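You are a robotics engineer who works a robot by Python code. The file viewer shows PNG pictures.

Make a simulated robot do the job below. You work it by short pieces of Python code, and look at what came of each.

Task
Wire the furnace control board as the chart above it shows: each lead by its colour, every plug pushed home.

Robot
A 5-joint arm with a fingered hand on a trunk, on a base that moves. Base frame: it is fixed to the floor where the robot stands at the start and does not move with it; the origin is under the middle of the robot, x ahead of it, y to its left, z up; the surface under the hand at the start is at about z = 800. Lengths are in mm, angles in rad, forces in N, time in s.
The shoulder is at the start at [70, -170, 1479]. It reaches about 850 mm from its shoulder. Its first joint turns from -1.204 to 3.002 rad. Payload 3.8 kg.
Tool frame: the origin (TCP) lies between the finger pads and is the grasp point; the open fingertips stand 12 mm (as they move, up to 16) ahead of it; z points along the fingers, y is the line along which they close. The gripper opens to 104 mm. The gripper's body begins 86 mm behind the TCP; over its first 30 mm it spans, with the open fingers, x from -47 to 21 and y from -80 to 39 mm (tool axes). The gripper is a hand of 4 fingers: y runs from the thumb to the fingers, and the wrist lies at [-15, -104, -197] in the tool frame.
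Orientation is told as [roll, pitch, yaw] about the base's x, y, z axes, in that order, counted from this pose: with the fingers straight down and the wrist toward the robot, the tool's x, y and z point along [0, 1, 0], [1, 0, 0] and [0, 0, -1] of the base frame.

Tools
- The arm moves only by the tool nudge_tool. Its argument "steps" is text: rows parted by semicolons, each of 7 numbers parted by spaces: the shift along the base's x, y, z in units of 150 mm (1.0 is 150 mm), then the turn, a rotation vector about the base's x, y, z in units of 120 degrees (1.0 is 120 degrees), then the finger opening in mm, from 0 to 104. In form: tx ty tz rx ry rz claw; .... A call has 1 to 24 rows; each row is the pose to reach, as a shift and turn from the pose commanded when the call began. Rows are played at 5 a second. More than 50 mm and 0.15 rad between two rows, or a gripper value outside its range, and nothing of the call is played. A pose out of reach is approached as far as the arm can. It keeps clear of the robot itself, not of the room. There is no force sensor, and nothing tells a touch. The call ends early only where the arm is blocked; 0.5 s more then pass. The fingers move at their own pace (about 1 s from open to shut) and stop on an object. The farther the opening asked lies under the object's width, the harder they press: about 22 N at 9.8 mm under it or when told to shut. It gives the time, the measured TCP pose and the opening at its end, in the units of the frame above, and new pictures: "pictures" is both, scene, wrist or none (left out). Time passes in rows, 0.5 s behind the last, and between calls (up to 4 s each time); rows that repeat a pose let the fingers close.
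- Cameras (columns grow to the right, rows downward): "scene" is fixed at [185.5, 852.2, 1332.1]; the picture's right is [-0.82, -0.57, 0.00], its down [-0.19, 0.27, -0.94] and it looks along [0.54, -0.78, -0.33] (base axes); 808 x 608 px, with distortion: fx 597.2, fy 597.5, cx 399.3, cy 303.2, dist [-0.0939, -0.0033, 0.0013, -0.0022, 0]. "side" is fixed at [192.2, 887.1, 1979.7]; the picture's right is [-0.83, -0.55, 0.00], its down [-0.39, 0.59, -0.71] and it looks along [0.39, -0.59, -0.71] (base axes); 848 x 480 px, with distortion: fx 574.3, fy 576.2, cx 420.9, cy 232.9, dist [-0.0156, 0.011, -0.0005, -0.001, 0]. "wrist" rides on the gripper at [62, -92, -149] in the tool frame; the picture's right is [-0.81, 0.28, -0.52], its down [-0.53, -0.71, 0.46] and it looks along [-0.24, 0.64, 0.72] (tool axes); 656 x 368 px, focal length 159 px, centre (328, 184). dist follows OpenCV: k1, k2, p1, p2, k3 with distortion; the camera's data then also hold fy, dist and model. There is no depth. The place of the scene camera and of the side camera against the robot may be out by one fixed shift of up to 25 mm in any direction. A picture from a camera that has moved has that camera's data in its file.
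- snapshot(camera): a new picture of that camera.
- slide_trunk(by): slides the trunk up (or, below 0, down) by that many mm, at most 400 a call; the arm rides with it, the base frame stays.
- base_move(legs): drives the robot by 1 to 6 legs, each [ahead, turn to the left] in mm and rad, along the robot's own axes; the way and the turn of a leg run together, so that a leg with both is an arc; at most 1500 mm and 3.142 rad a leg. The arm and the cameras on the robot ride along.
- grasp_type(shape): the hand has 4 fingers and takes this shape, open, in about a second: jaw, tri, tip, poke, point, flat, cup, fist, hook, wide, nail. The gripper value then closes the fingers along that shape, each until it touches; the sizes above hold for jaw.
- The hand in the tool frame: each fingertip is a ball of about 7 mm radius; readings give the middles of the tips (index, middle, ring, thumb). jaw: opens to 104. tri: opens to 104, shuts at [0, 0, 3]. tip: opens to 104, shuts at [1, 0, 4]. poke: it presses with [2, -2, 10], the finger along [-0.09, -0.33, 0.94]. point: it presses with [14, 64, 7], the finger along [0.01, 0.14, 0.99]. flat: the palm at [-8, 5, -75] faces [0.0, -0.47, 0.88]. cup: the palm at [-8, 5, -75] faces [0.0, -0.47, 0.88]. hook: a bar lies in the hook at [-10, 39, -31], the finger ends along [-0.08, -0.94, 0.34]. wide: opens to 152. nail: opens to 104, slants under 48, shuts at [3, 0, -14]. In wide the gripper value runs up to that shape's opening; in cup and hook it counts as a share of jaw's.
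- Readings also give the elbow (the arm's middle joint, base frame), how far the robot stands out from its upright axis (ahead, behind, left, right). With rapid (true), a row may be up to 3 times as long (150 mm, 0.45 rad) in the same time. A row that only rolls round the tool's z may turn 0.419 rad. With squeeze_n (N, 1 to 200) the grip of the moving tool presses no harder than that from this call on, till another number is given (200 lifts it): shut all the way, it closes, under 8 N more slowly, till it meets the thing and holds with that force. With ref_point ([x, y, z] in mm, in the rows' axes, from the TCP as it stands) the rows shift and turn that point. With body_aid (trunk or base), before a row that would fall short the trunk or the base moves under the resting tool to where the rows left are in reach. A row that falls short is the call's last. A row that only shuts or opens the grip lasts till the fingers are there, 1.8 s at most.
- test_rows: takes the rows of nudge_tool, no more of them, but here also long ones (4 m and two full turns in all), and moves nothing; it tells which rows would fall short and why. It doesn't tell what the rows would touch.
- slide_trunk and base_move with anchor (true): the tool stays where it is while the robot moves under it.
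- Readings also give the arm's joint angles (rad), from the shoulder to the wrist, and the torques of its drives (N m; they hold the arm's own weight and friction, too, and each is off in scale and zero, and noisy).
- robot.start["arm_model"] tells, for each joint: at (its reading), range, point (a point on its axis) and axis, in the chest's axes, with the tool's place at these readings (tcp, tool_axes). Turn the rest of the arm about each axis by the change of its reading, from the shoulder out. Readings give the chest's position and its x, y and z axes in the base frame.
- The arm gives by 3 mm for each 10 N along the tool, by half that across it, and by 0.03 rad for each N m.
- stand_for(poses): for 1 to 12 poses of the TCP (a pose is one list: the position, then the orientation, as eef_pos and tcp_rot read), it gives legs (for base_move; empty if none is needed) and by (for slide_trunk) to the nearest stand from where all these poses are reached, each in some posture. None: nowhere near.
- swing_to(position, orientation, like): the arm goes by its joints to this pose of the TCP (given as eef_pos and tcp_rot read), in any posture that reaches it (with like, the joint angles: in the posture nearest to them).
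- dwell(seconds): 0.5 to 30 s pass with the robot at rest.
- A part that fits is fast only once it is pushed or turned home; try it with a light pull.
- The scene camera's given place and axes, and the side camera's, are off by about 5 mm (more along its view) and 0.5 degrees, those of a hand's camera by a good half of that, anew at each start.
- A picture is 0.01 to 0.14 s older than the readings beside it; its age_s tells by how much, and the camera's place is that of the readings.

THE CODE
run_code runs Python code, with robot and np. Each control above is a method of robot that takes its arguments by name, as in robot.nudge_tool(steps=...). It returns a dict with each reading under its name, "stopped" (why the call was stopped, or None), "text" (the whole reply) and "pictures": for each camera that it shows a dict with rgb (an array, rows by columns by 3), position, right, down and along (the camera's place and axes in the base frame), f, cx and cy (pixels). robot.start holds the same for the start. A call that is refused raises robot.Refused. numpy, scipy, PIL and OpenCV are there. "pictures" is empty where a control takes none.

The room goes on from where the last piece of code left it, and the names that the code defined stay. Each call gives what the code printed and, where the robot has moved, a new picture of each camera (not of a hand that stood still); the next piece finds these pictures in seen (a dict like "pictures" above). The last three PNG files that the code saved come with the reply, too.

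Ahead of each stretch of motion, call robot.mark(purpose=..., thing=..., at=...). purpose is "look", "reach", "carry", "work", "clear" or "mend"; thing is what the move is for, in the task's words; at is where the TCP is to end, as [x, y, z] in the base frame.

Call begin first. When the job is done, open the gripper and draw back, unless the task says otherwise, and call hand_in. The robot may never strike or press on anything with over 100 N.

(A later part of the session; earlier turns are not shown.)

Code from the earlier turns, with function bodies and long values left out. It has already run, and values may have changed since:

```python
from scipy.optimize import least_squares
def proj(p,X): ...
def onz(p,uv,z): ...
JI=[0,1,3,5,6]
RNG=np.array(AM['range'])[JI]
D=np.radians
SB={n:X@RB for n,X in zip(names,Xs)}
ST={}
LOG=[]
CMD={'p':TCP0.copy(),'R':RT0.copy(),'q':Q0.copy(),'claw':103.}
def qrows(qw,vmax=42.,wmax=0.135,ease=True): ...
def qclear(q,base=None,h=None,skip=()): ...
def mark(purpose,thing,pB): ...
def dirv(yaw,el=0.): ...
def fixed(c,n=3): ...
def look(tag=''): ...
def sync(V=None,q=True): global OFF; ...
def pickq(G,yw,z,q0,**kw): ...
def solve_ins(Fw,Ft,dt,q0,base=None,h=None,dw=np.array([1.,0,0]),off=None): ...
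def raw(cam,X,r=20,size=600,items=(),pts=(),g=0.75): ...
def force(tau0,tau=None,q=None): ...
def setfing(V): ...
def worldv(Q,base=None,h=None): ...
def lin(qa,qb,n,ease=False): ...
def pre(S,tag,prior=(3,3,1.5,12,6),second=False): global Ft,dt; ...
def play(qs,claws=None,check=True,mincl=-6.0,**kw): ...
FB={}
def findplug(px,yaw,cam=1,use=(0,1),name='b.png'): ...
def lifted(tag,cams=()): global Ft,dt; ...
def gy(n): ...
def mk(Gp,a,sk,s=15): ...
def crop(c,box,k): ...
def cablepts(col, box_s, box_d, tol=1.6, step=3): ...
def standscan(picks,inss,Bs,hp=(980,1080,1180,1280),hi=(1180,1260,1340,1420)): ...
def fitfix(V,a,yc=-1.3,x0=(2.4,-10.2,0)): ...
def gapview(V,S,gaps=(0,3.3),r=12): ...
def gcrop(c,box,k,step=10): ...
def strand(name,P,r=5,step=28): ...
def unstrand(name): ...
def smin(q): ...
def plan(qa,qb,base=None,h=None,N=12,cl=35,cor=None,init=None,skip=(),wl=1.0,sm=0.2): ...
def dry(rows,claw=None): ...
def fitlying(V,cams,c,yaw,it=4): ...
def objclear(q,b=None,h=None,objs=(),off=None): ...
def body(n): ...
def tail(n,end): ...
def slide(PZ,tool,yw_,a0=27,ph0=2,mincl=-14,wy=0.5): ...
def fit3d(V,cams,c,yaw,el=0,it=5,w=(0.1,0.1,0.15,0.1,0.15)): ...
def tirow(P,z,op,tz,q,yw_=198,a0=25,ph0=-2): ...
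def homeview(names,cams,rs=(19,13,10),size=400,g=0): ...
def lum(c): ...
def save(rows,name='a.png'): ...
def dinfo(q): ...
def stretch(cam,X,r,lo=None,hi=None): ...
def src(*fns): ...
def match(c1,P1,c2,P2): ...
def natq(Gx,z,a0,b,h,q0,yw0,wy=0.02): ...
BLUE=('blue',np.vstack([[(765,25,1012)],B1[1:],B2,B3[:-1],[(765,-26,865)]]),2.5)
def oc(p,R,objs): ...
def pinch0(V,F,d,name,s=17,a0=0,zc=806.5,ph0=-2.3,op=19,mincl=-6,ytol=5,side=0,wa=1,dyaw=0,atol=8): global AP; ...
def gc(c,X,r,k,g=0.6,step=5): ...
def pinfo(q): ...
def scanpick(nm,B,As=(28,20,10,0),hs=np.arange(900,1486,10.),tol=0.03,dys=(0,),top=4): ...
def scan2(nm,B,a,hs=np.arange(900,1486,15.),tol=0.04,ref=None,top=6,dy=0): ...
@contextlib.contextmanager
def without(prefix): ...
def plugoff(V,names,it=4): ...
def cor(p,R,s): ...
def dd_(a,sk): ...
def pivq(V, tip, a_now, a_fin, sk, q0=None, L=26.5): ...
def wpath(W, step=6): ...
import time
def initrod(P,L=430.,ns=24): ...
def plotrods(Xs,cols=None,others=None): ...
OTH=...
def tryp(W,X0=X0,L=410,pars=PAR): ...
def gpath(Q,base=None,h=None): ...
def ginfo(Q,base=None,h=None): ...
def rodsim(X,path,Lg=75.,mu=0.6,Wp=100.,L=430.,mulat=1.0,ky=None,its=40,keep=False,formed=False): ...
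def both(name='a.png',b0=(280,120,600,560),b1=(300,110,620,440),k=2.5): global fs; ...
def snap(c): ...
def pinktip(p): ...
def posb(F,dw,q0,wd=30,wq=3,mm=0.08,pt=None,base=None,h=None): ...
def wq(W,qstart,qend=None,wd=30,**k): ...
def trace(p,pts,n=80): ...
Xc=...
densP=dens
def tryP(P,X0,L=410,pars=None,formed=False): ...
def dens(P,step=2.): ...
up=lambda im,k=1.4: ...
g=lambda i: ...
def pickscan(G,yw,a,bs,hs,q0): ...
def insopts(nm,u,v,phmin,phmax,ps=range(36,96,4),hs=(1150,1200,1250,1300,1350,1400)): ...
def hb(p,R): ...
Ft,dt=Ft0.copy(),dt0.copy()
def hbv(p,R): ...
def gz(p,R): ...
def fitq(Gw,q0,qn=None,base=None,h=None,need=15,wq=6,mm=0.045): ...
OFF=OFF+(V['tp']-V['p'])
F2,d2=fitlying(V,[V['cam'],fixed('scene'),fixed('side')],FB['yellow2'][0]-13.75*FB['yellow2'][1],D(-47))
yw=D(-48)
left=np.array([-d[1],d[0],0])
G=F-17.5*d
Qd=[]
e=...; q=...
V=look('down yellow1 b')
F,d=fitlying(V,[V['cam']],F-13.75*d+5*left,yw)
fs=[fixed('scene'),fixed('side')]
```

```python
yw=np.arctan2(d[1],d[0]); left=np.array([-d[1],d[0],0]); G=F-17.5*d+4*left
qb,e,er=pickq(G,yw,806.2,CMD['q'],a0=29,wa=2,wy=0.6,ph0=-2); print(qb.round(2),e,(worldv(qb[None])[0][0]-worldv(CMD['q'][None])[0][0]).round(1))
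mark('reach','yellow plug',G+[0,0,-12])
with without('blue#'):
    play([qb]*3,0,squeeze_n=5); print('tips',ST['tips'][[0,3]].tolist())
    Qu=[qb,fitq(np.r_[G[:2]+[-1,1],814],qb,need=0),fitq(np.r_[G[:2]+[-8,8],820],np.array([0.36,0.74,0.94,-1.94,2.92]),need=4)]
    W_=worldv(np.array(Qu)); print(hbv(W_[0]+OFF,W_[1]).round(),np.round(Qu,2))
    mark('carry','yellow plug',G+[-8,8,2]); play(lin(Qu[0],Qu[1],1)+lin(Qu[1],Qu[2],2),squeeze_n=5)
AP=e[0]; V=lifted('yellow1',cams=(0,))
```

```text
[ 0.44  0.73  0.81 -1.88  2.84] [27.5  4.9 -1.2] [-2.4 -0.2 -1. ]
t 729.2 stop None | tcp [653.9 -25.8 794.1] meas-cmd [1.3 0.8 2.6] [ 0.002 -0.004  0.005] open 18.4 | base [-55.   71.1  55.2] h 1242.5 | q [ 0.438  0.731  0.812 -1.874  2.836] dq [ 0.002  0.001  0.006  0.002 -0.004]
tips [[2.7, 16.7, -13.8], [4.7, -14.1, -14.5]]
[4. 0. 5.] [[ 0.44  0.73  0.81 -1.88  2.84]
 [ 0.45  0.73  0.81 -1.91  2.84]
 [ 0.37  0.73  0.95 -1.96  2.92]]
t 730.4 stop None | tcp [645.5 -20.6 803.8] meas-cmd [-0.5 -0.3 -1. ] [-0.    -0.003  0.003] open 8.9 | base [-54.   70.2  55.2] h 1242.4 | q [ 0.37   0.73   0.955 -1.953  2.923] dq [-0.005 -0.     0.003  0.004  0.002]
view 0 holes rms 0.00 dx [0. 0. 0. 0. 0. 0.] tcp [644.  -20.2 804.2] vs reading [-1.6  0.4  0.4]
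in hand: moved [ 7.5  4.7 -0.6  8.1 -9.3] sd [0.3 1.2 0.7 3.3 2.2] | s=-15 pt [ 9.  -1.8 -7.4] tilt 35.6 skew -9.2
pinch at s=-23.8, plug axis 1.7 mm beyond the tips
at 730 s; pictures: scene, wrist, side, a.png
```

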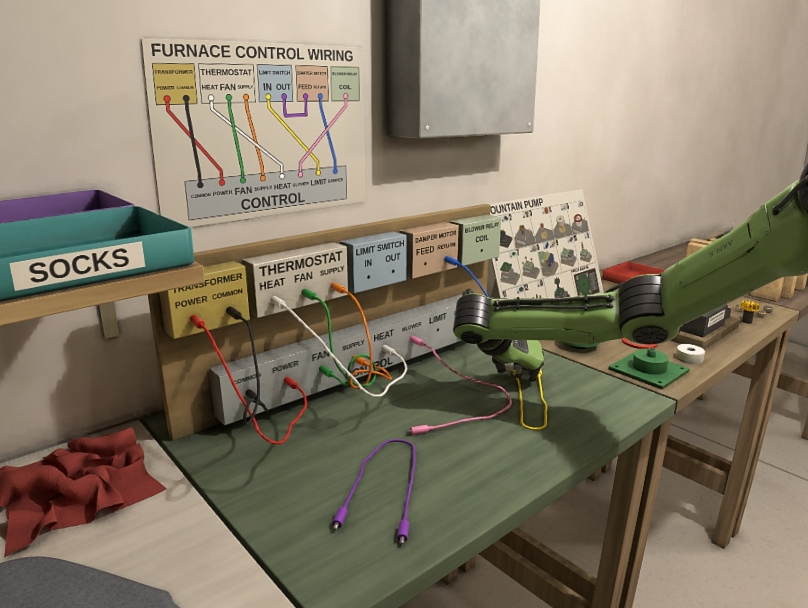

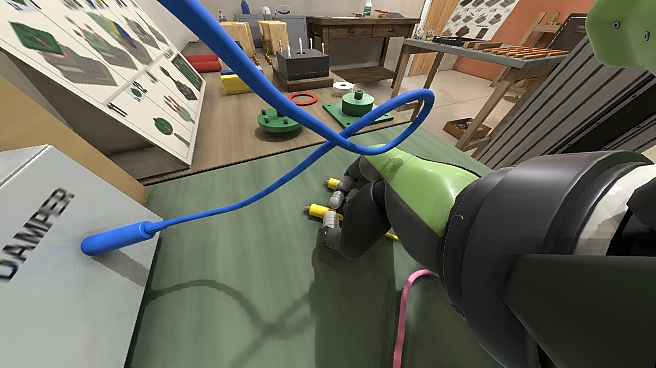

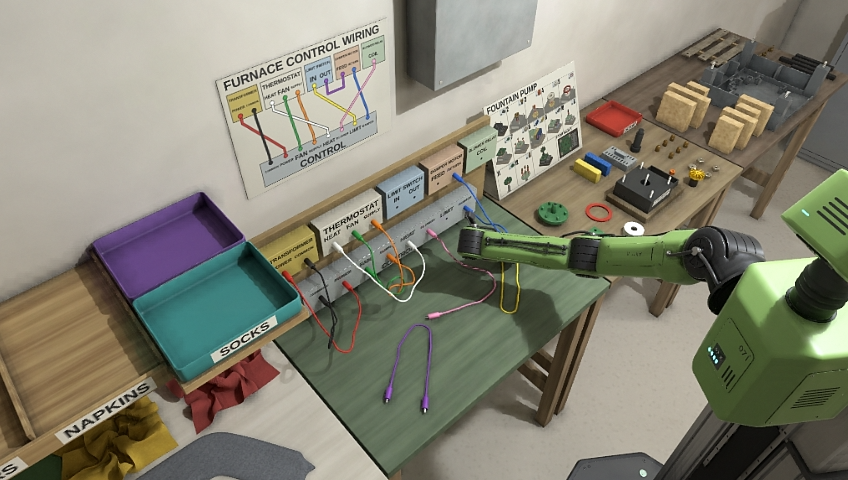

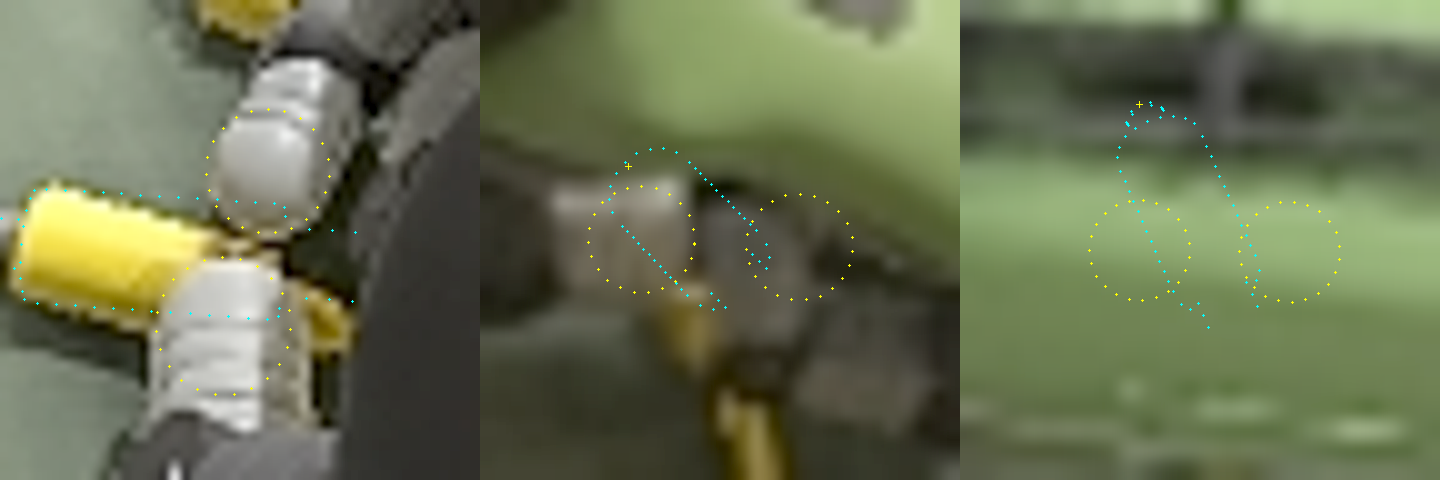

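```python
fs=[fixed('scene',4),fixed('side',4)]
F,d=fitlying(V,[V['cam']],np.array([657.7,-37.7,805.5])-13.75*dirv(D(-44),0),D(-44)); F2,d2=fitlying(V,[V['cam'],fs[0]],FB['yellow2'][0]-13.75*FB['yellow2'][1],D(-48))
left=np.array([-d[1],d[0],0]); print('spacing',((F-F2)@left).round(1),'along',((F2-F)@d).round(1),ST['tips'].tolist())
save([[raw(V['cam'],F-8*d-18*left,r=42,size=700,items=[(F,d),(F2,d2)]),raw(fs[0],F-30*d-18*left,r=30,size=700,items=[(F,d),(F2,d2)])]])
```

```text
front [659.2 -35.1 805.5] yaw 318.3
front [621.4 -65.2 805.5] yaw 309.1
spacing 47.6 along -8.1 [[2.9, 11.1, -12.9], [-8.2, -3.9, -46.9], [-25.1, -6.9, -54.9], [3.2, -10.3, -14.5]]
at 730 s; pictures: a.png
```

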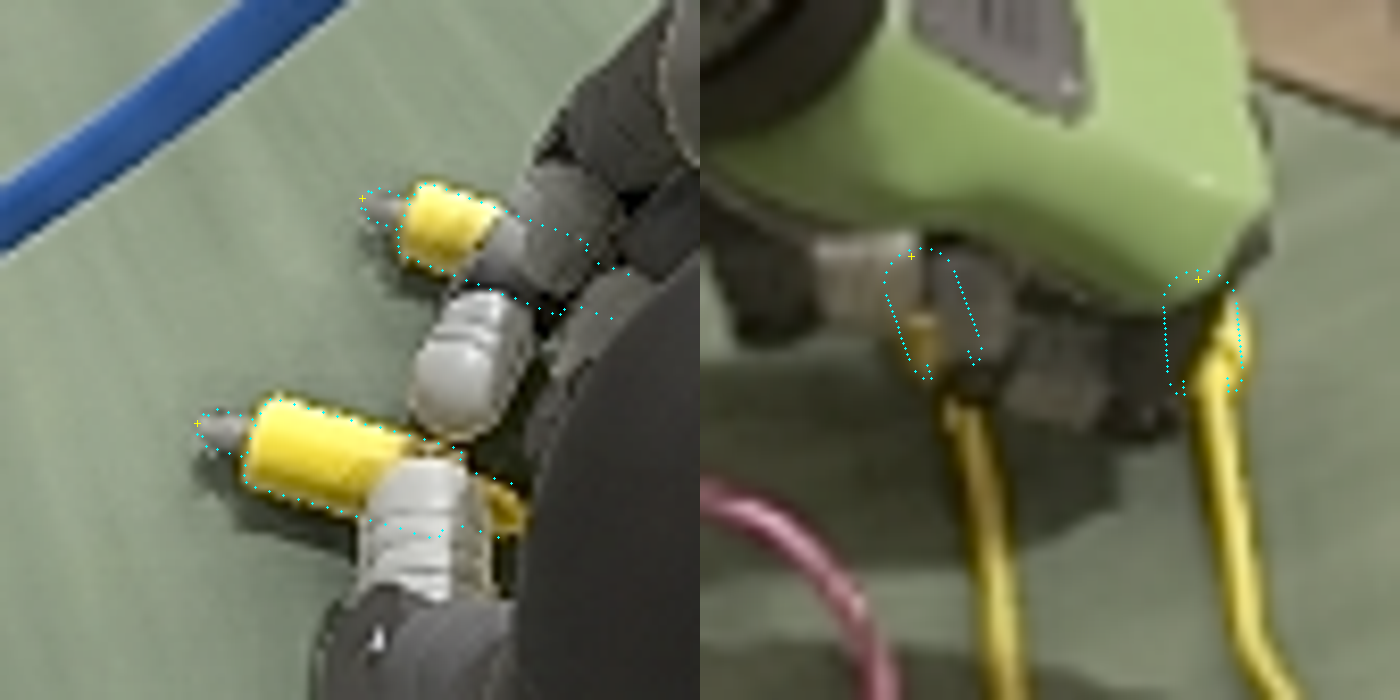

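```python
FB['yellow1']=(F,d); FB['yellow2']=(F2,d2); sync(V); yw=np.arctan2(d[1],d[0])-D(1); G=F-17.5*d
Qd=[]
for z in (821,815,810,806.2):
    q,e,er=pickq(G,yw,z,CMD['q'] if not Qd else Qd[-1],a0=29,wa=2,wy=0.8,ph0=-2); Qd.append(q)
W_=worldv(np.array(Qd)); print(q.round(2),e,hbv(W_[0]+OFF,W_[1]).round(),qclear(q,skip=()),objclear(q,objs=[body('yellow2')]))
mark('mend','yellow plug: pinch again',G+[0,0,-12])
with without('blue#'):
    play(lin(CMD['q'],Qd[0],3)+Qd[1:]+[Qd[-1]],22); print('tips z',(ST['p']+ST['tips'][[0,3]]@ST['R'].T)[:,2].round(1),ST['tips'][[0,3]].tolist())
    play([Qd[-1]]*3,0,squeeze_n=5); print('tips',ST['tips'][[0,3]].tolist())
AP=e[0]; V=lifted('yellow1 closed',cams=())
```

```text
[ 0.44  0.73  0.8  -1.88  2.85] [27.7  2.3 -1.4] [-3. -1.  1.  3.] ((-6.3, 30, 'blue#5'), 220) [('yellow2', -4.4, 10)]
t 732.3 stop None | tcp [650.1 -26.9 793.1] meas-cmd [-0.8  1.1  1.4] [-0.002  0.003  0.   ] open 21.7 | base [-54.6  70.3  55.2] h 1242.5 | q [ 0.445  0.73   0.803 -1.894  2.85 ] dq [ 0.003  0.001  0.006 -0.01  -0.004]
tips z [806.1 808.9] [[3.3, 18.8, -12.4], [3.2, -17.3, -16.7]]
t 734.0 stop None | tcp [650.3 -27.1 793. ] meas-cmd [-0.8  0.9  1.5] [-0.002  0.003  0.   ] open 8.0 | base [-54.4  70.4  55.2] h 1242.5 | q [ 0.445  0.73   0.803 -1.894  2.85 ] dq [ 0.003  0.001  0.006 -0.01  -0.004]
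tips [[2.6, 10.5, -12.6], [3.1, -13.7, -14.6]]
view 0 holes rms 0.00 dx [0. 0. 0. 0. 0. 0.] tcp [649.4 -26.3 793.9] vs reading [-0.8  0.8  0.9]
in hand: moved [ 1.2  1.2 -1.7  0.4  0.4] sd [0.3 1.4 0.9 0.4 0.4] | s=-15 pt [  5.   -2.9 -13.3] tilt 28.1 skew 0.4
pinch at s=-17.0, plug axis -0.8 mm beyond the tips
at 734 s; pictures: scene, wrist, side, a.png
```

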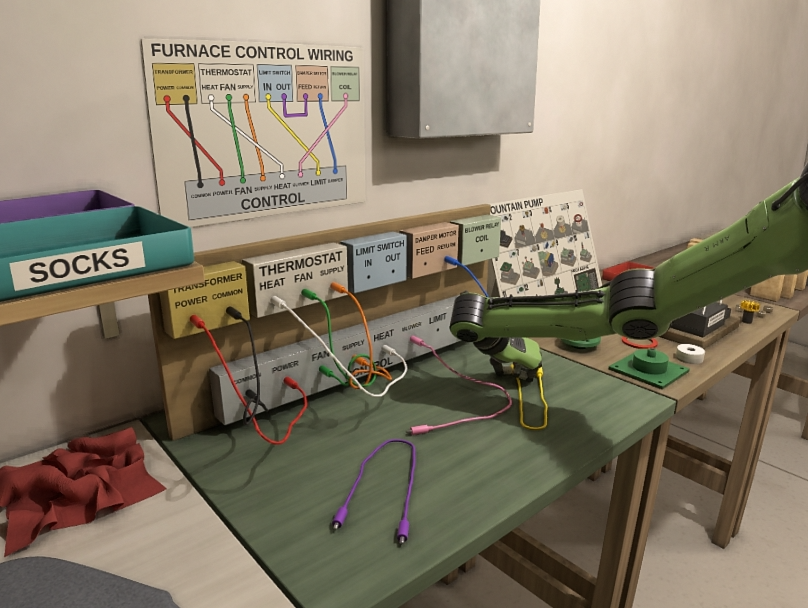

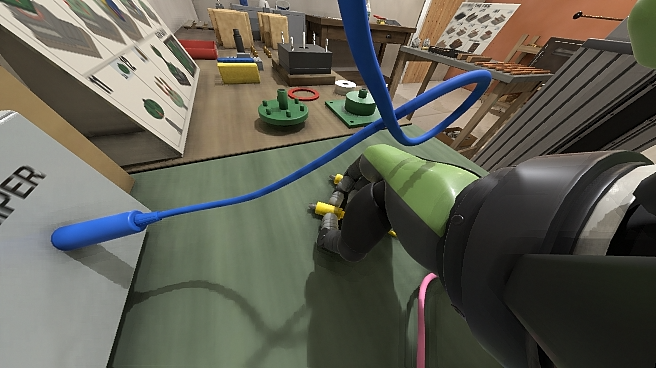

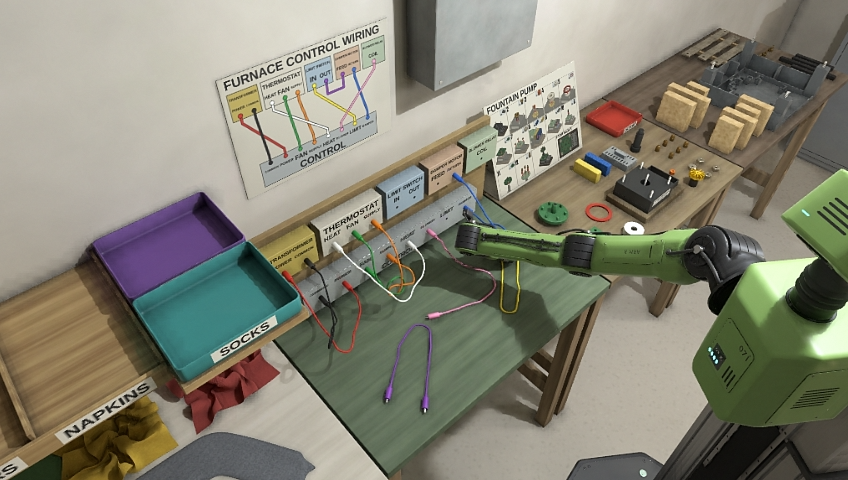

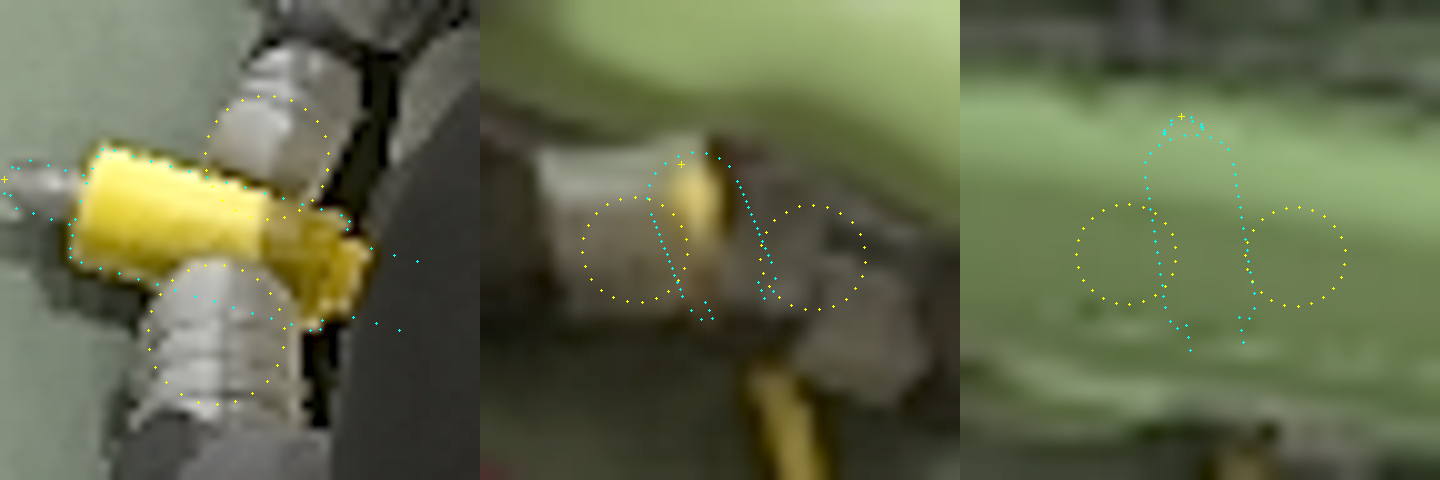

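```python
sync(V); Gt=Ft-17*dt; Gc=gpath([CMD['q']])[0][0]; S=SB['C_LIMIT']
fs=[fixed('scene',3),fixed('side',3)]
Yp=[onz(fs[1],np.array(p,float),802)[0] for p in ((503,275),(501,295),(500,308),(504,312),(512,312),(516,306),(518,290),(517,275))]; print(np.round(Yp)[:,:2].tolist())
d0_=gpath([CMD['q']])[0][1]; poly=[Gc+7*d0_,Gc-11*d0_]+Yp+[F2-27*d2,F2,F2+10*d2]; Xy=initrod(poly,L=440)
Qo=[CMD['q']]
for Gw,nd,q0 in (((Gc[0]-1,Gc[1]+1,813),0,CMD['q']),((636,-18,820),4,[0.33,0.74,1.0,-1.94,2.92]),((605,-2,827),12,[0,0.76,1.5,-1.94,2.92]),((565,22,850),20,[-0.2,0.82,1.9,-1.94,2.92])): Qo.append(fitq(np.array(Gw,float),np.array(q0),need=nd))
W_=worldv(qrows(Qo,vmax=15)); print(hbv(W_[0]+OFF,W_[1]).round())
Qu=[Qo[-1]]
for Gw,yw_,el,q0 in (((525,70,980),30,30,[-0.3,1.0,2.25,-1.9,2.8]),((505,160,1130),40,50,[0.1,0.8,2.35,-1.9,2.3]),((490,250,1235),50,60,[0.5,0.5,2.3,-1.8,1.9]),((490,320,1272),60,60,[0.8,0.4,2.15,-1.7,1.7])): Qu.append(posb(np.array(Gw,float),dirv(D(yw_),D(el)),np.array(q0),wd=15,wq=4,mm=0.1))
with without('blue#'): ginfo(Qo[-1:]+Qu[1:])
```

```text
[[582.0, 36.0], [538.0, 92.0], [511.0, 125.0], [495.0, 127.0], [481.0, 112.0], [487.0, 89.0], [520.0, 45.0], [557.0, 7.0]]
poly len 484.0 rod 494.99999999999983
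[ 1.  3.  8. 17. 31. 42. 54. 64. 71. 73.]
[-0.22  0.82  1.87 -1.94  2.92] [567.  24. 850.] yaw -5 el 12 ((38.2, 15, 'table'), 237) smin 0.48
[-0.65  1.37  2.41 -1.91  2.9 ] [527.  71. 978.] yaw 40 el 14 ((165.9, 5, 'table'), 161) smin 0.19
[ 0.28  0.91  2.41 -1.91 -0.32] [ 548.  175. 1118.] yaw -96 el -89 ((138.0, 38, 'items'), 190) smin 0.30
[ 0.72  0.64  2.41 -1.91 -0.07] [ 523.  270. 1235.] yaw 92 el -50 ((183.3, 38, 'table'), 176) smin 0.37
[ 0.76  0.54  2.41 -1.91  1.45] [ 499.  327. 1273.] yaw 81 el 32 ((177.5, 38, 'table'), 172) smin 0.38
at 734 s; pictures: none, as the robot has not moved
```

```python
def chain(W,qs,wd=12,wq=6,mm=0.08):
    Q=[qs]
    for Gw,yw_,el in W:
        Gp_=gpath([Q[-1]])[0][0]; q=Q[-1]; n=int(np.linalg.norm(Gp_-Gw)/30)+1
        for i in range(1,n+1): q=posb(Gp_+(np.array(Gw,float)-Gp_)*i/n,dirv(D(yw_),D(el)),q,wd=wd,wq=wq*3,mm=mm)
        Q.append(q)
    return Q
qI,ph,er=solve_ins(S-[34,0,0],Ft,dt,np.array([0.6,0.8,0.9,-1.5,2.3])); print(qI.round(2),ph,er)
Qu=chain((((565,70,980),20,30),((565,160,1130),30,45),((545,250,1235),40,55),((525,325,1272),50,55),((540,240,1268),50,55),((555,150,1215),45,50),((555,80,1110),30,40),((560,70,990),20,25),((650,85,900),5,10)),Qo[-1])
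with without('blue#'): ginfo(Qu)
PY=[(75,1.,100,.05,1/60),(100,1.,100,0.05,1/100),(130,.8,100,0.3,1/200),(100,1.,60,0.3,1/150)]
OTH=[OTH[0],([(776,116,863),(700,100,830),(615,58,805),(565,100,802),(560,140,802),(612,285,805)],(255,120,200))]
O=tryP(gpath(Qo+Qu[1:]+[qI]),Xy,L=440,pars=PY,formed=True); save([[plotrods([o[-1] for o in O])],[plotrods(list(O[1][::22]))]])
```

```text
[ 0.45  0.81  0.99 -1.54  2.31] 5.4 0.0
[-0.22  0.82  1.87 -1.94  2.92] [567.  24. 850.] yaw -5 el 12 ((38.2, 15, 'table'), 237) smin 0.48
[-0.41  1.18  2.27 -1.93  2.92] [565.  70. 980.] yaw 23 el 23 ((159.6, 38, 'items'), 201) smin 0.27
[-0.04  1.21  2.43 -1.93  2.92] [ 570.  161. 1129.] yaw 24 el 43 ((172.0, 38, 'items'), 186) smin 0.21
[ 0.51  0.82  2.43 -1.93  2.54] [ 549.  252. 1235.] yaw 19 el 51 ((177.2, 38, 'items'), 181) smin 0.30
[ 0.58  0.64  2.39 -1.64  2.32] [ 525.  325. 1272.] yaw 38 el 60 ((157.1, 38, 'table'), 188) smin 0.32
[ 0.58  0.88  2.43 -1.93  2.13] [ 550.  245. 1269.] yaw 49 el 47 ((192.9, 38, 'items'), 180) smin 0.29
[ 0.26  1.3   2.43 -1.93  1.2 ] [ 576.  157. 1214.] yaw 66 el -19 ((215.0, 38, 'items'), 192) smin 0.20
[-0.32  1.55  2.43 -1.93  0.45] [ 564.   83. 1107.] yaw -36 el -76 ((206.4, 0, 'D_RETURN'), 185) smin 0.17
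[-0.34  1.25  2.28 -1.93  1.47] [560.  70. 990.] yaw 60 el -41 ((169.6, 0, 'D_RETURN'), 208) smin 0.26
[ 0.06  0.85  1.7  -1.82  2.35] [650.  85. 900.] yaw 16 el 3 ((66.4, 5, 'pink#4'), 242) smin 0.46
[(739, -11, -21, 419), (455, -2, -132, 432), (539, -23, -93, 429), (571, -4, -84, 452)]
at 734 s; pictures: a.png
```

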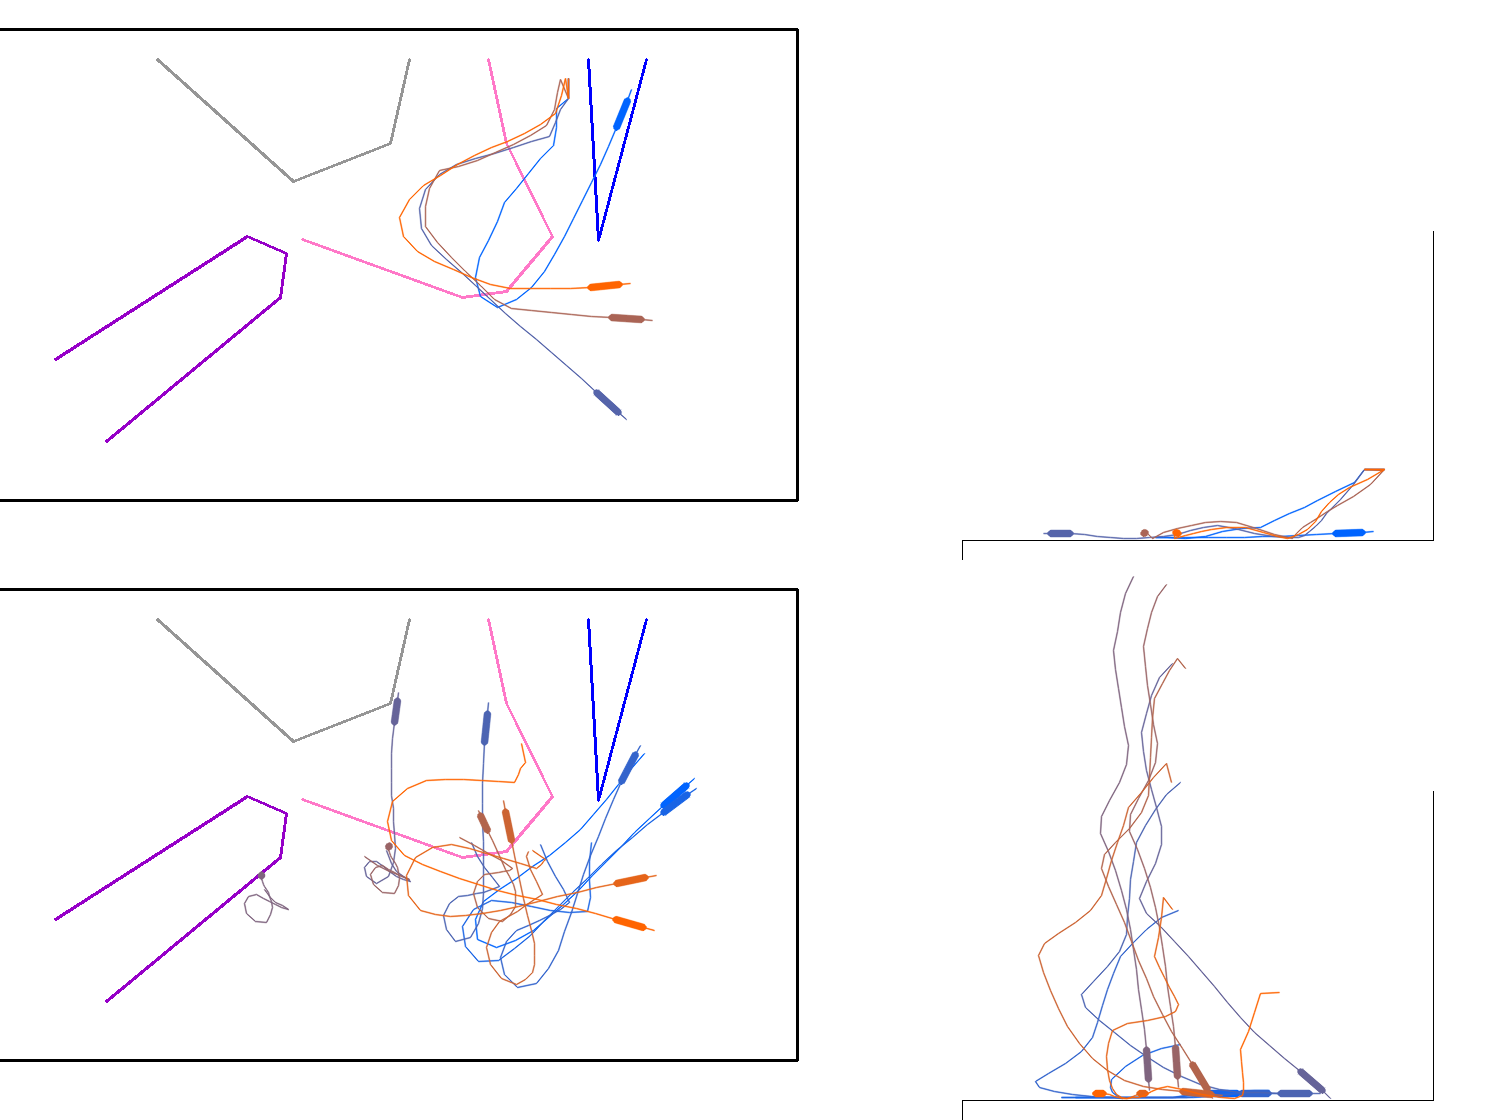

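```python
qI,ph,er=solve_ins(S-[32,-4,0],Ft,dt,np.array([0.6,0.8,0.9,-1.5,2.3]),dw=dirv(0,D(2))); 
def fitq2(Gw,q0,need=15,wq=6,mm=0.06,dw=None,wd=0):
    def f(q):
        p,R,*_=worldv(q[None]); p=p+OFF
        return np.r_[(p[0]+R[0]@Gt-Gw)*[0.5,0.5,1],(q-q0)*wq,np.maximum(need-hbv(p,R),0)*0.7,(R[0]@dt-dw)*wd if wd else []]
    return least_squares(f,np.clip(q0,RNG[:,0]+mm+1e-3,RNG[:,1]-mm-1e-3),bounds=(RNG[:,0]+mm,RNG[:,1]-mm)).x
Qm=[Qo[0],Qo[1],Qo[2]]
for Gw,q0,dw in (((615,8,830),[0,0.76,1.5,-1.94,2.85],dirv(D(-15),D(6))),((625,50,842),[0.05,0.76,1.6,-1.85,2.55],dirv(D(0),D(4))),((690,70,855),[0.2,0.8,1.45,-1.7,2.35],dirv(D(5),D(2)))): Qm.append(fitq2(np.array(Gw,float),np.array(q0),need=18,dw=dw,wd=15))
Qm.append(qI); rows=qrows(Qm,vmax=20,wmax=0.09); W_=worldv(rows); print(hbv(W_[0]+OFF,W_[1]).round())
with without('blue#'): ginfo(Qm)
O=tryP(gpath(Qm),Xy,L=430,pars=PY+[(55,1.,100,0.3,None),(100,1.,100,1,1/80)],formed=True); save([[plotrods([o[-1] for o in O]+[Xy])]])
```

```text
[ 1.  4.  8. 13. 19. 24. 26. 27. 22. 15.  4.  7. 11. 13. 13.  8.  1. -3.]
[ 0.44  0.73  0.8  -1.89  2.85] [649. -22. 808.] yaw -41 el -1 ((4.6, 5, 'table'), 220) smin 0.34
[ 0.45  0.73  0.81 -1.91  2.85] [650. -20. 812.] yaw -41 el -0 ((9.2, 5, 'table'), 221) smin 0.34
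[ 0.3   0.74  1.05 -1.96  2.94] [639. -17. 820.] yaw -38 el 6 ((12.2, 15, 'table'), 221) smin 0.39
[ 0.02  0.77  1.5  -1.94  2.81] [615.   8. 830.] yaw -15 el 7 ((22.1, 15, 'table'), 232) smin 0.48
[-0.02  0.78  1.63 -1.82  2.75] [624.  50. 842.] yaw -4 el 8 ((31.4, 14, 'table'), 233) smin 0.48
[ 0.3   0.76  1.27 -1.73  2.3 ] [692.  77. 854.] yaw 5 el -4 ((7.5, 5, 'pink#3'), 224) smin 0.41
[ 0.43  0.8   1.   -1.52  2.35] [753.  48. 863.] yaw 0 el 2 ((21.7, 5, 'pink#0'), 231) smin 0.35
[(573, -91, -77, 473), (538, -84, -96, 463), (547, -75, -91, 437), (570, -91, -82, 471), (625, -62, -41, 481), (605, -57, -56, 450)]
at 734 s; pictures: a.png
```

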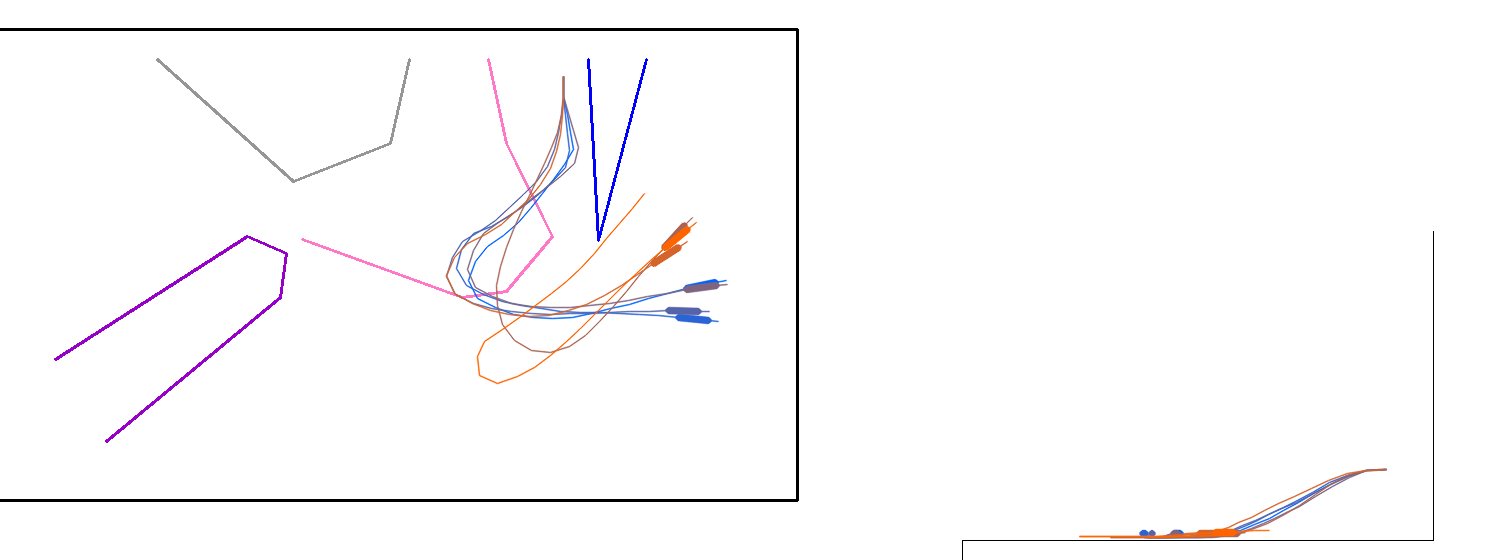

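```python
obsP=[[(483,272),(490,280),(503,284),(513,289),(516,297),(514,305),(505,311),(485,312),(460,313),(443,313),(431,312)],[(463,273),(472,282),(485,287),(500,289),(509,294),(511,301),(506,309),(490,314),(465,313),(443,312),(431,311)],[(450,251),(465,263),(480,268),(492,275),(495,285),(490,296),(478,302),(460,308),(438,314),(428,317)]]
obsS=[[(487,343),(495,362),(502,378),(515,390),(535,400),(544,412),(540,423),(520,425),(480,425),(434,427),(416,427)],[(448,375),(460,392),(485,400),(520,405),(534,412),(534,421),(508,428),(470,426),(434,426),(416,426)],[(430,349),(448,368),(470,378),(495,386),(510,396),(508,410),(490,418),(460,422),(428,429),(410,431)]]
stg=[[(588,234,1194,49,81),(572,202,1110,60,70),(580,165,1010,50,57),(606,150,955,40,52)],[(606,150,955,40,52),(640,138,915,33,48),(722,126,833,15,31)],[(722,126,833,15,31),(722,127,807,40,0),(730,128,832,40,0),(760,112,862,3,4),(786,116,863,0,0)]]
def pinkerr(par,L=415):
    Lg,mu,Wp,ml,ky=par; X=Xc; e=[]; Xs=[]
    for W,o1,o0 in zip(stg,obsP,obsS):
        X=rodsim(X,wpath(W,9),Lg,mu,Wp,L=L,mulat=ml,ky=ky,its=24,formed=len(Xs)>0 and False) if ky is None else X
        Xs.append(X)
    if ky is not None:
        ps=[wpath(W,9) for W in stg]; o=rodsim(Xc,sum(ps,[]),Lg,mu,Wp,L=L,mulat=ml,ky=ky,its=24,keep=True); Xs=o[np.cumsum([len(p) for p in ps])-1]
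    for X,o1,o0 in zip(Xs,obsP,obsS):
        for c,o_ in ((fs[1],o1),(fs[0],o0)):
            uv=proj(c,dens(X[:-1],3)); o_=np.array(o_,float); e+=list(np.linalg.norm(o_[:,None]-uv,axis=-1).min(1))+[2*np.linalg.norm(uv[-1]-o_[-1])]
    return np.sqrt(np.mean(np.square(e))),Xs
rng=np.random.default_rng(0); res=[]; t=time.time()
while time.time()-t<50:
    par=(round(rng.uniform(45,130)),round(rng.uniform(0.4,1.3),2),round(np.exp(rng.uniform(np.log(40),np.log(400)))),round(np.exp(rng.uniform(np.log(0.05),0)),2),None if rng.random()<0.35 else round(1/np.exp(rng.uniform(np.log(40),np.log(400))),4))
    try: res.append((pinkerr(par)[0],par))
    except Exception as ex: pass
res.sort(key=lambda x:x[0]); print(len(res)); [print(round(a,1),b) for a,b in res[:14]]
```

```text
74
8.5 (117, 0.78, 382, np.float64(0.93), np.float64(0.0044))
8.5 (120, 1.13, 186, np.float64(0.88), np.float64(0.0045))
9.1 (97, 0.75, 397, np.float64(0.94), np.float64(0.0056))
9.4 (86, 1.2, 344, np.float64(0.15), np.float64(0.0119))
9.6 (105, 0.91, 268, np.float64(0.25), np.float64(0.0025))
9.6 (81, 0.76, 64, np.float64(0.83), None)
9.8 (79, 1.22, 146, np.float64(0.28), None)
9.8 (52, 0.72, 132, np.float64(0.18), None)
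9.8 (72, 1.04, 319, np.float64(0.14), None)
9.9 (90, 0.87, 49, np.float64(0.95), np.float64(0.0246))
10.0 (124, 1.02, 267, np.float64(0.73), np.float64(0.0228))
10.0 (99, 0.64, 44, np.float64(0.05), np.float64(0.0031))
10.0 (97, 1.06, 140, np.float64(0.82), np.float64(0.0248))
10.0 (86, 1.21, 49, np.float64(0.4), None)
at 734 s; pictures: none, as the robot has not moved
```

```python
for du,dv in ((-7,0),(0,0),(13,0),(22,0),(32,4),(32,14),(50,28)):
    q,ph,er=solve_ins(S-[du,-dv,0],Ft,dt,qI); W_=worldv(q[None]); print(du,dv,q.round(2),ph,oc(W_[0][0]+OFF,W_[1][0],[BLUE]),objclear(q,objs=[('Dret',[SB['D_RETURN'],SB['D_RETURN']-[36,0,0]],6.3),('Cdamp',[SB['C_DAMPER'],SB['C_DAMPER']-[36,0,0]],6.3),('pink',[SB['C_BLOWER'],SB['C_BLOWER']-[36,0,0]],6.3)]))
```

```text
-7 0 [ 0.66  0.8   0.65 -1.32  2.23] 11.5 [[(17, 9.5), (27, 11.3), (18, 12.4)]] [('Dret', 39.6, 27), ('Cdamp', 14.1, 2), ('pink', 26.9, 5)]
0 0 [ 0.62  0.8   0.72 -1.36  2.24] 10.2 [[(17, 7.6), (18, 10.3), (27, 11.8)]] [('Dret', 45.2, 27), ('Cdamp', 15.2, 2), ('pink', 26.4, 5)]
13 0 [ 0.54  0.8   0.84 -1.44  2.27] 8.1 [[(17, 3.8), (18, 6.1), (14, 11.4)]] [('Dret', 53.9, 26), ('Cdamp', 16.7, 1), ('pink', 25.7, 5)]
22 0 [ 0.5   0.81  0.9  -1.48  2.29] 6.8 [[(18, 1.3), (17, 1.5), (10, 8.8)]] [('Dret', 59.3, 26), ('Cdamp', 18.4, 1), ('pink', 26.3, 5)]
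32 4 [ 0.46  0.8   0.97 -1.53  2.31] 6.1 [[(18, -1.3), (17, 3.3), (10, 9.4)]] [('Dret', 67.3, 26), ('Cdamp', 25.9, 1), ('pink', 25.9, 5)]
32 14 [ 0.48  0.79  0.97 -1.53  2.31] 7.2 [[(18, 6.7), (17, 12.8), (21, 17.3)]] [('Dret', 69.6, 25), ('Cdamp', 33.8, 2), ('pink', 18.1, 5)]
50 28 [ 0.43  0.77  1.07 -1.6   2.35] 7.1 [[(18, 15.8), (21, 18.9), (24, 22.8)]] [('Dret', 83.8, 25), ('Cdamp', 53.8, 2), ('pink', 25.0, 5)]
at 734 s; pictures: none, as the robot has not moved
```

```python
qI,ph,er=solve_ins(S-[33,-10,0],Ft,dt,qI,dw=dirv(0,D(2)))
Qm=Qm[:5]+[fitq2(np.array([685,74,858.]),np.array([0.28,0.77,1.3,-1.72,2.35]),need=18,dw=dirv(D(3),D(2)),wd=15),qI]
rows=qrows(Qm[1:],vmax=20,wmax=0.09); W_=worldv(rows); print(hbv(W_[0]+OFF,W_[1]).round())
mark('carry','yellow plug to CONTROL LIMIT',S-[45,-8,13])
with without('blue#'):
    play([Qm[1]],squeeze_n=5); play(rows,squeeze_n=12)
V=pre(S,'pre C_LIMIT',prior=(2,1.5,1.0,8,4),second=True)
```

```text
[ 2.  5.  9. 15. 22. 25. 27. 24. 18.  7.  6. 11. 13. 14. 15.  6.  2.]
t 735.3 stop None | tcp [652.6 -27.1 797.4] meas-cmd [ 0.  -1.9 -1. ] [-0.001  0.003  0.006] open 7.2 | base [-54.   70.2  55.2] h 1242.5 | q [ 0.447  0.735  0.808 -1.901  2.845] dq [-0.006  0.002  0.001  0.004 -0.006]
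t 739.1 stop None | tcp [758.7  51.2 846.3] meas-cmd [-0.1 -0.8 -2.2] [-0.002  0.001  0.005] open 5.8 | base [-53.9  70.4  55.2] h 1242.4 | q [ 0.436  0.798  0.998 -1.506  2.347] dq [-0.001  0.001 -0.01   0.014 -0.004]
view 1 holes rms 0.02 dx [ 0.281 -1.266  0.659 -0.001 -0.    -0.   ] tcp [758.7  50.3 845.6] vs reading [ 0.1 -0.9 -0.7]
in hand: moved [0.9 3.9 1.1 0.9 0.2] sd [0.2 0.7 0.5 1.7 1.1] | s=-15 pt [ 4.  -1.8 -9.5] tilt 28.9 skew 0.5
pinch at s=-17.5, plug axis 3.7 mm beyond the tips
pin tip - hole [-20.1    7.28  -7.08] dir [1.    0.002 0.018] tips [[4.0, 8.7, -13.2], [3.1, -13.7, -14.6]] torque [ 7.81 16.05  3.74  0.18  0.07]
at 739 s; pictures: scene, wrist, side, a.png
```

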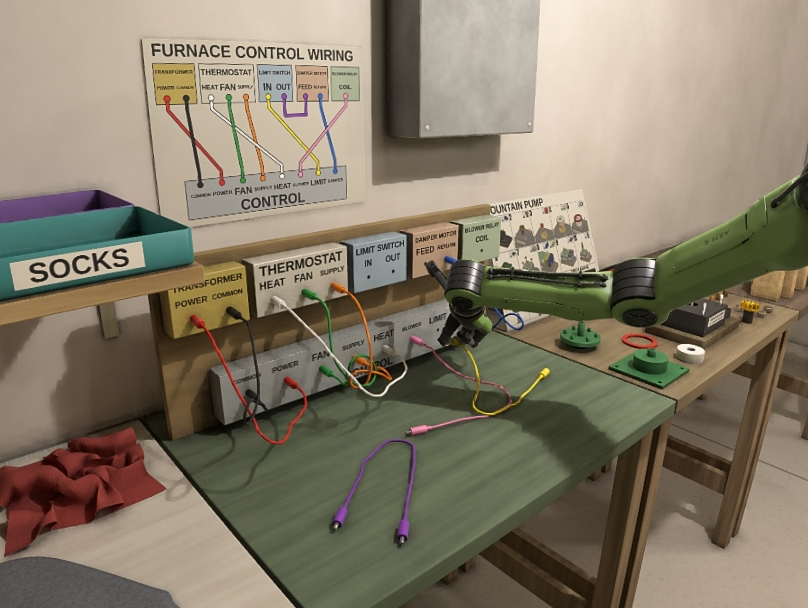

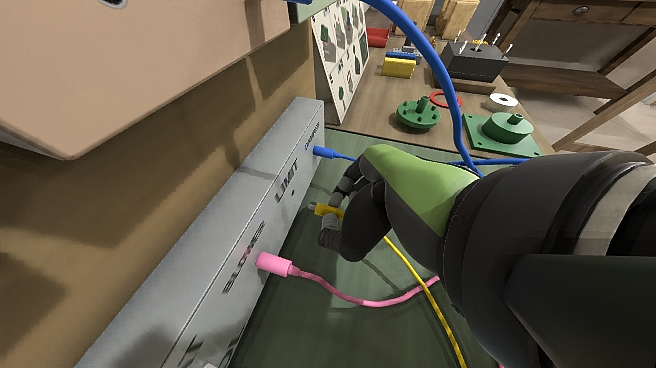

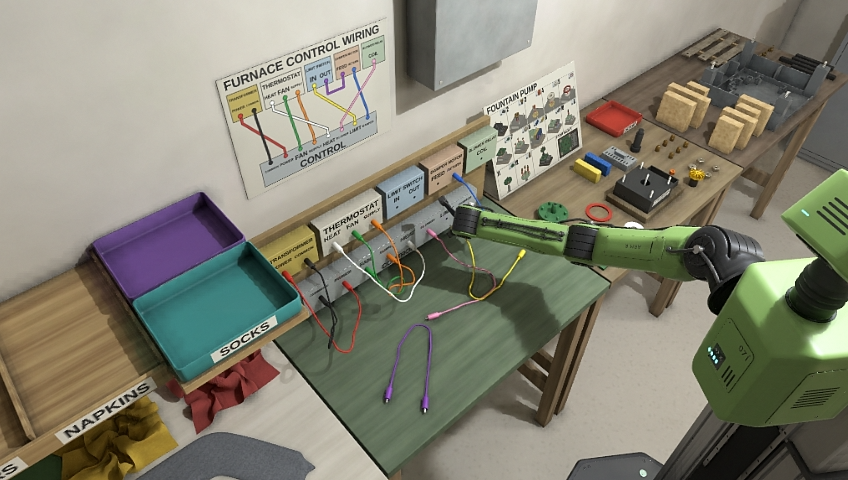

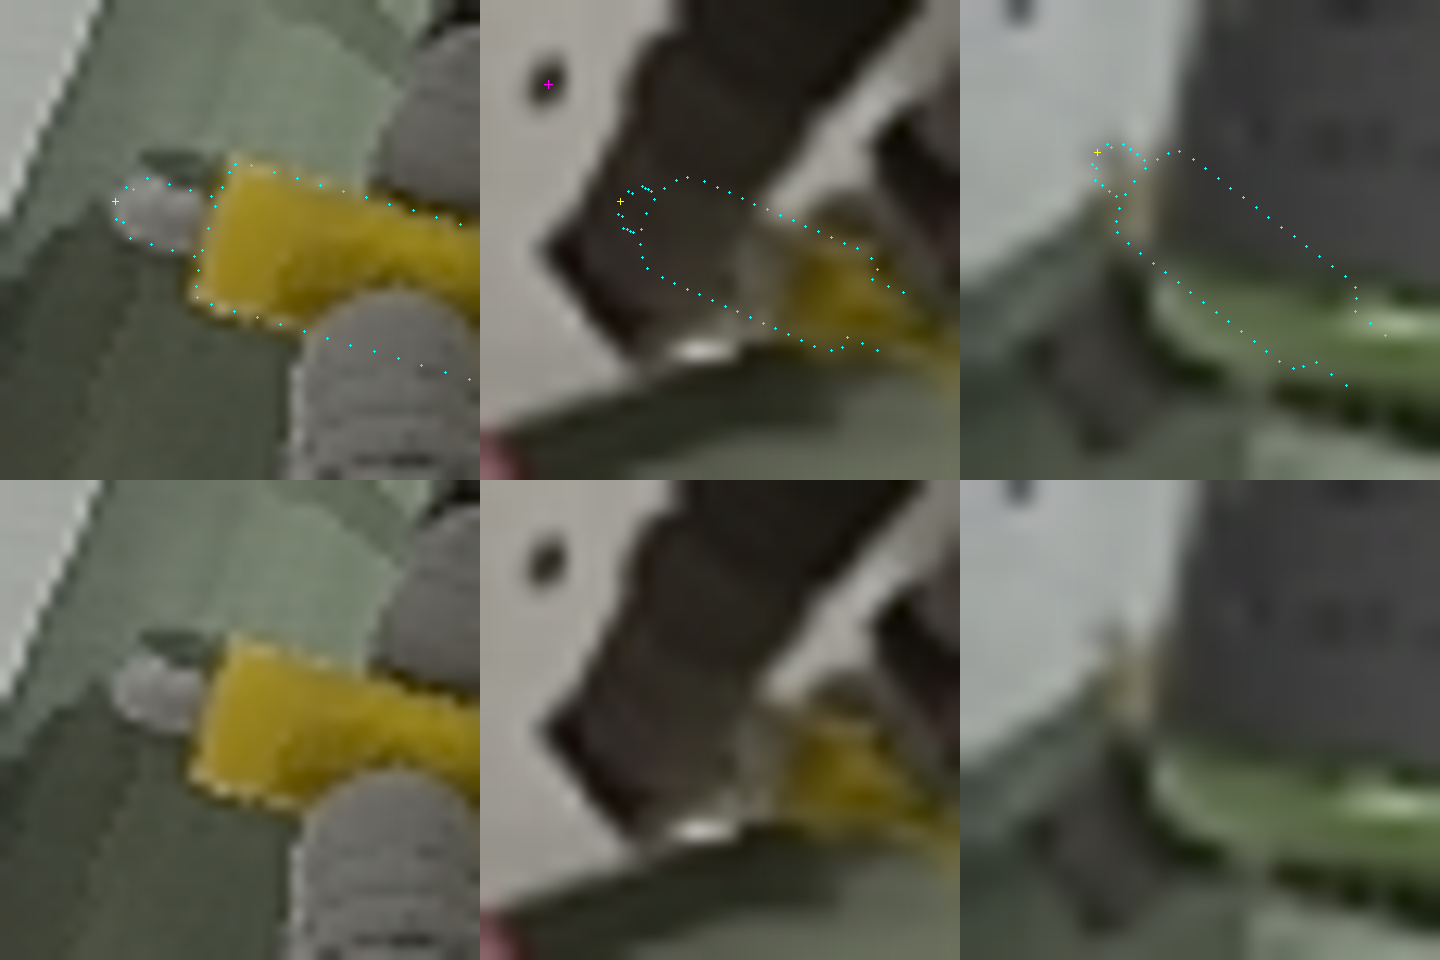

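```python
F2,d2,_=findplug((522,254),-75,name='b.png'); sync(V); Gt=Ft-17*dt; Qdone=list(Qm)
def chain5(W,qs,mm=0.07,wq=4):
    Q=[qs]
    for Gw,q5 in W:
        def f(q):
            p,R,*_=worldv(q[None]); return np.r_[(p[0]+OFF+R[0]@Gt-Gw),(q-Q[-1])*wq,(q[4]-q5)*40,max(q[3]+1.85,0)*20]
        Q.append(least_squares(f,np.clip(Q[-1],RNG[:,0]+mm+1e-3,RNG[:,1]-mm-1e-3),bounds=(RNG[:,0]+mm,RNG[:,1]-mm)).x)
    return Q
Wup=(((680,80,885),2.45),((590,105,990),2.6),((570,170,1130),2.6),((560,260,1240),2.45),((550,325,1280),2.3))
Wdn=(((562,280,1262),2.4),((570,190,1205),2.55),((568,100,1110),2.7),((555,55,1000),2.75),((590,65,900),2.6),((685,74,862),2.35))
Qr=chain5(Wup+Wdn,CMD['q'])+[CMD['q']]; W_=worldv(np.array(Qr))
with without('blue#'): ginfo(Qr)
print(hbv(W_[0]+OFF,W_[1]).round())
O=tryP(gpath(Qdone+Qr[1:]),Xy,L=430,pars=PY+[(100,1.,250,0.2,1/100),(100,1.,100,1,1/80)],formed=True); n0=len(densP(gpath(Qdone))); n1=len(densP(gpath(Qdone+Qr[1:6])))
save([[plotrods([o[n0] for o in O])],[plotrods([o[n1] for o in O])],[plotrods([o[-1] for o in O])]])
```

```text
plug front [604.3 -71.8 805.5] yaw -73.3
[ 0.44  0.8   1.   -1.51  2.35] [755.  51. 856.] yaw 0 el 1 ((17.5, 5, 'pink#1'), 230) smin 0.34
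[ 0.38  0.76  1.31 -1.94  2.45] [680.  80. 885.] yaw -8 el -3 ((40.0, 5, 'pink#2'), 224) smin 0.44
[-0.17  1.06  2.2  -1.94  2.6 ] [590. 105. 990.] yaw 26 el 17 ((124.1, 38, 'items'), 222) smin 0.33
[ 0.01  1.19  2.44 -1.94  2.6 ] [ 570.  170. 1130.] yaw 39 el 34 ((169.5, 38, 'items'), 185) smin 0.22
[ 0.49  0.86  2.41 -1.83  2.45] [ 560.  260. 1240.] yaw 31 el 52 ((173.2, 38, 'items'), 190) smin 0.28
[ 0.74  0.58  2.29 -1.84  2.3 ] [ 550.  325. 1280.] yaw 26 el 52 ((178.7, 38, 'table'), 200) smin 0.40
[ 0.67  0.71  2.34 -1.94  2.4 ] [ 562.  280. 1262.] yaw 20 el 49 ((185.2, 38, 'table'), 200) smin 0.37
[ 0.25  1.13  2.44 -1.94  2.55] [ 574.  192. 1205.] yaw 36 el 45 ((172.5, 38, 'items'), 187) smin 0.23
[-0.4   1.55  2.4  -1.94  2.81] [ 583.  124. 1098.] yaw 48 el 24 ((197.0, 0, 'D_RETURN'), 190) smin 0.19
[-0.74  1.55  2.35 -1.94  2.78] [559.  61. 994.] yaw 47 el 4 ((176.6, 5, 'table'), 181) smin 0.20
[-0.27  0.97  2.02 -1.82  2.6 ] [590.  65. 900.] yaw 22 el 8 ((95.6, 15, 'table'), 237) smin 0.38
[ 0.26  0.78  1.36 -1.79  2.35] [685.  74. 862.] yaw 4 el -3 ((20.2, 5, 'pink#3'), 227) smin 0.43
[ 0.44  0.8   1.   -1.51  2.35] [755.  51. 856.] yaw 0 el 1 ((17.5, 5, 'pink#1'), 230) smin 0.34
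[  1.   8.  69. 205. 312. 371. 337. 259. 169.  84.   9.   6.   1.]
[(427, -84, -112, 411), (421, 198, 129, 405), (549, 271, 108, 438), (560, 258, 105, 471), (583, 276, 80, 467), (600, 267, 72, 447)]
at 739 s; pictures: b.png, a.png
```

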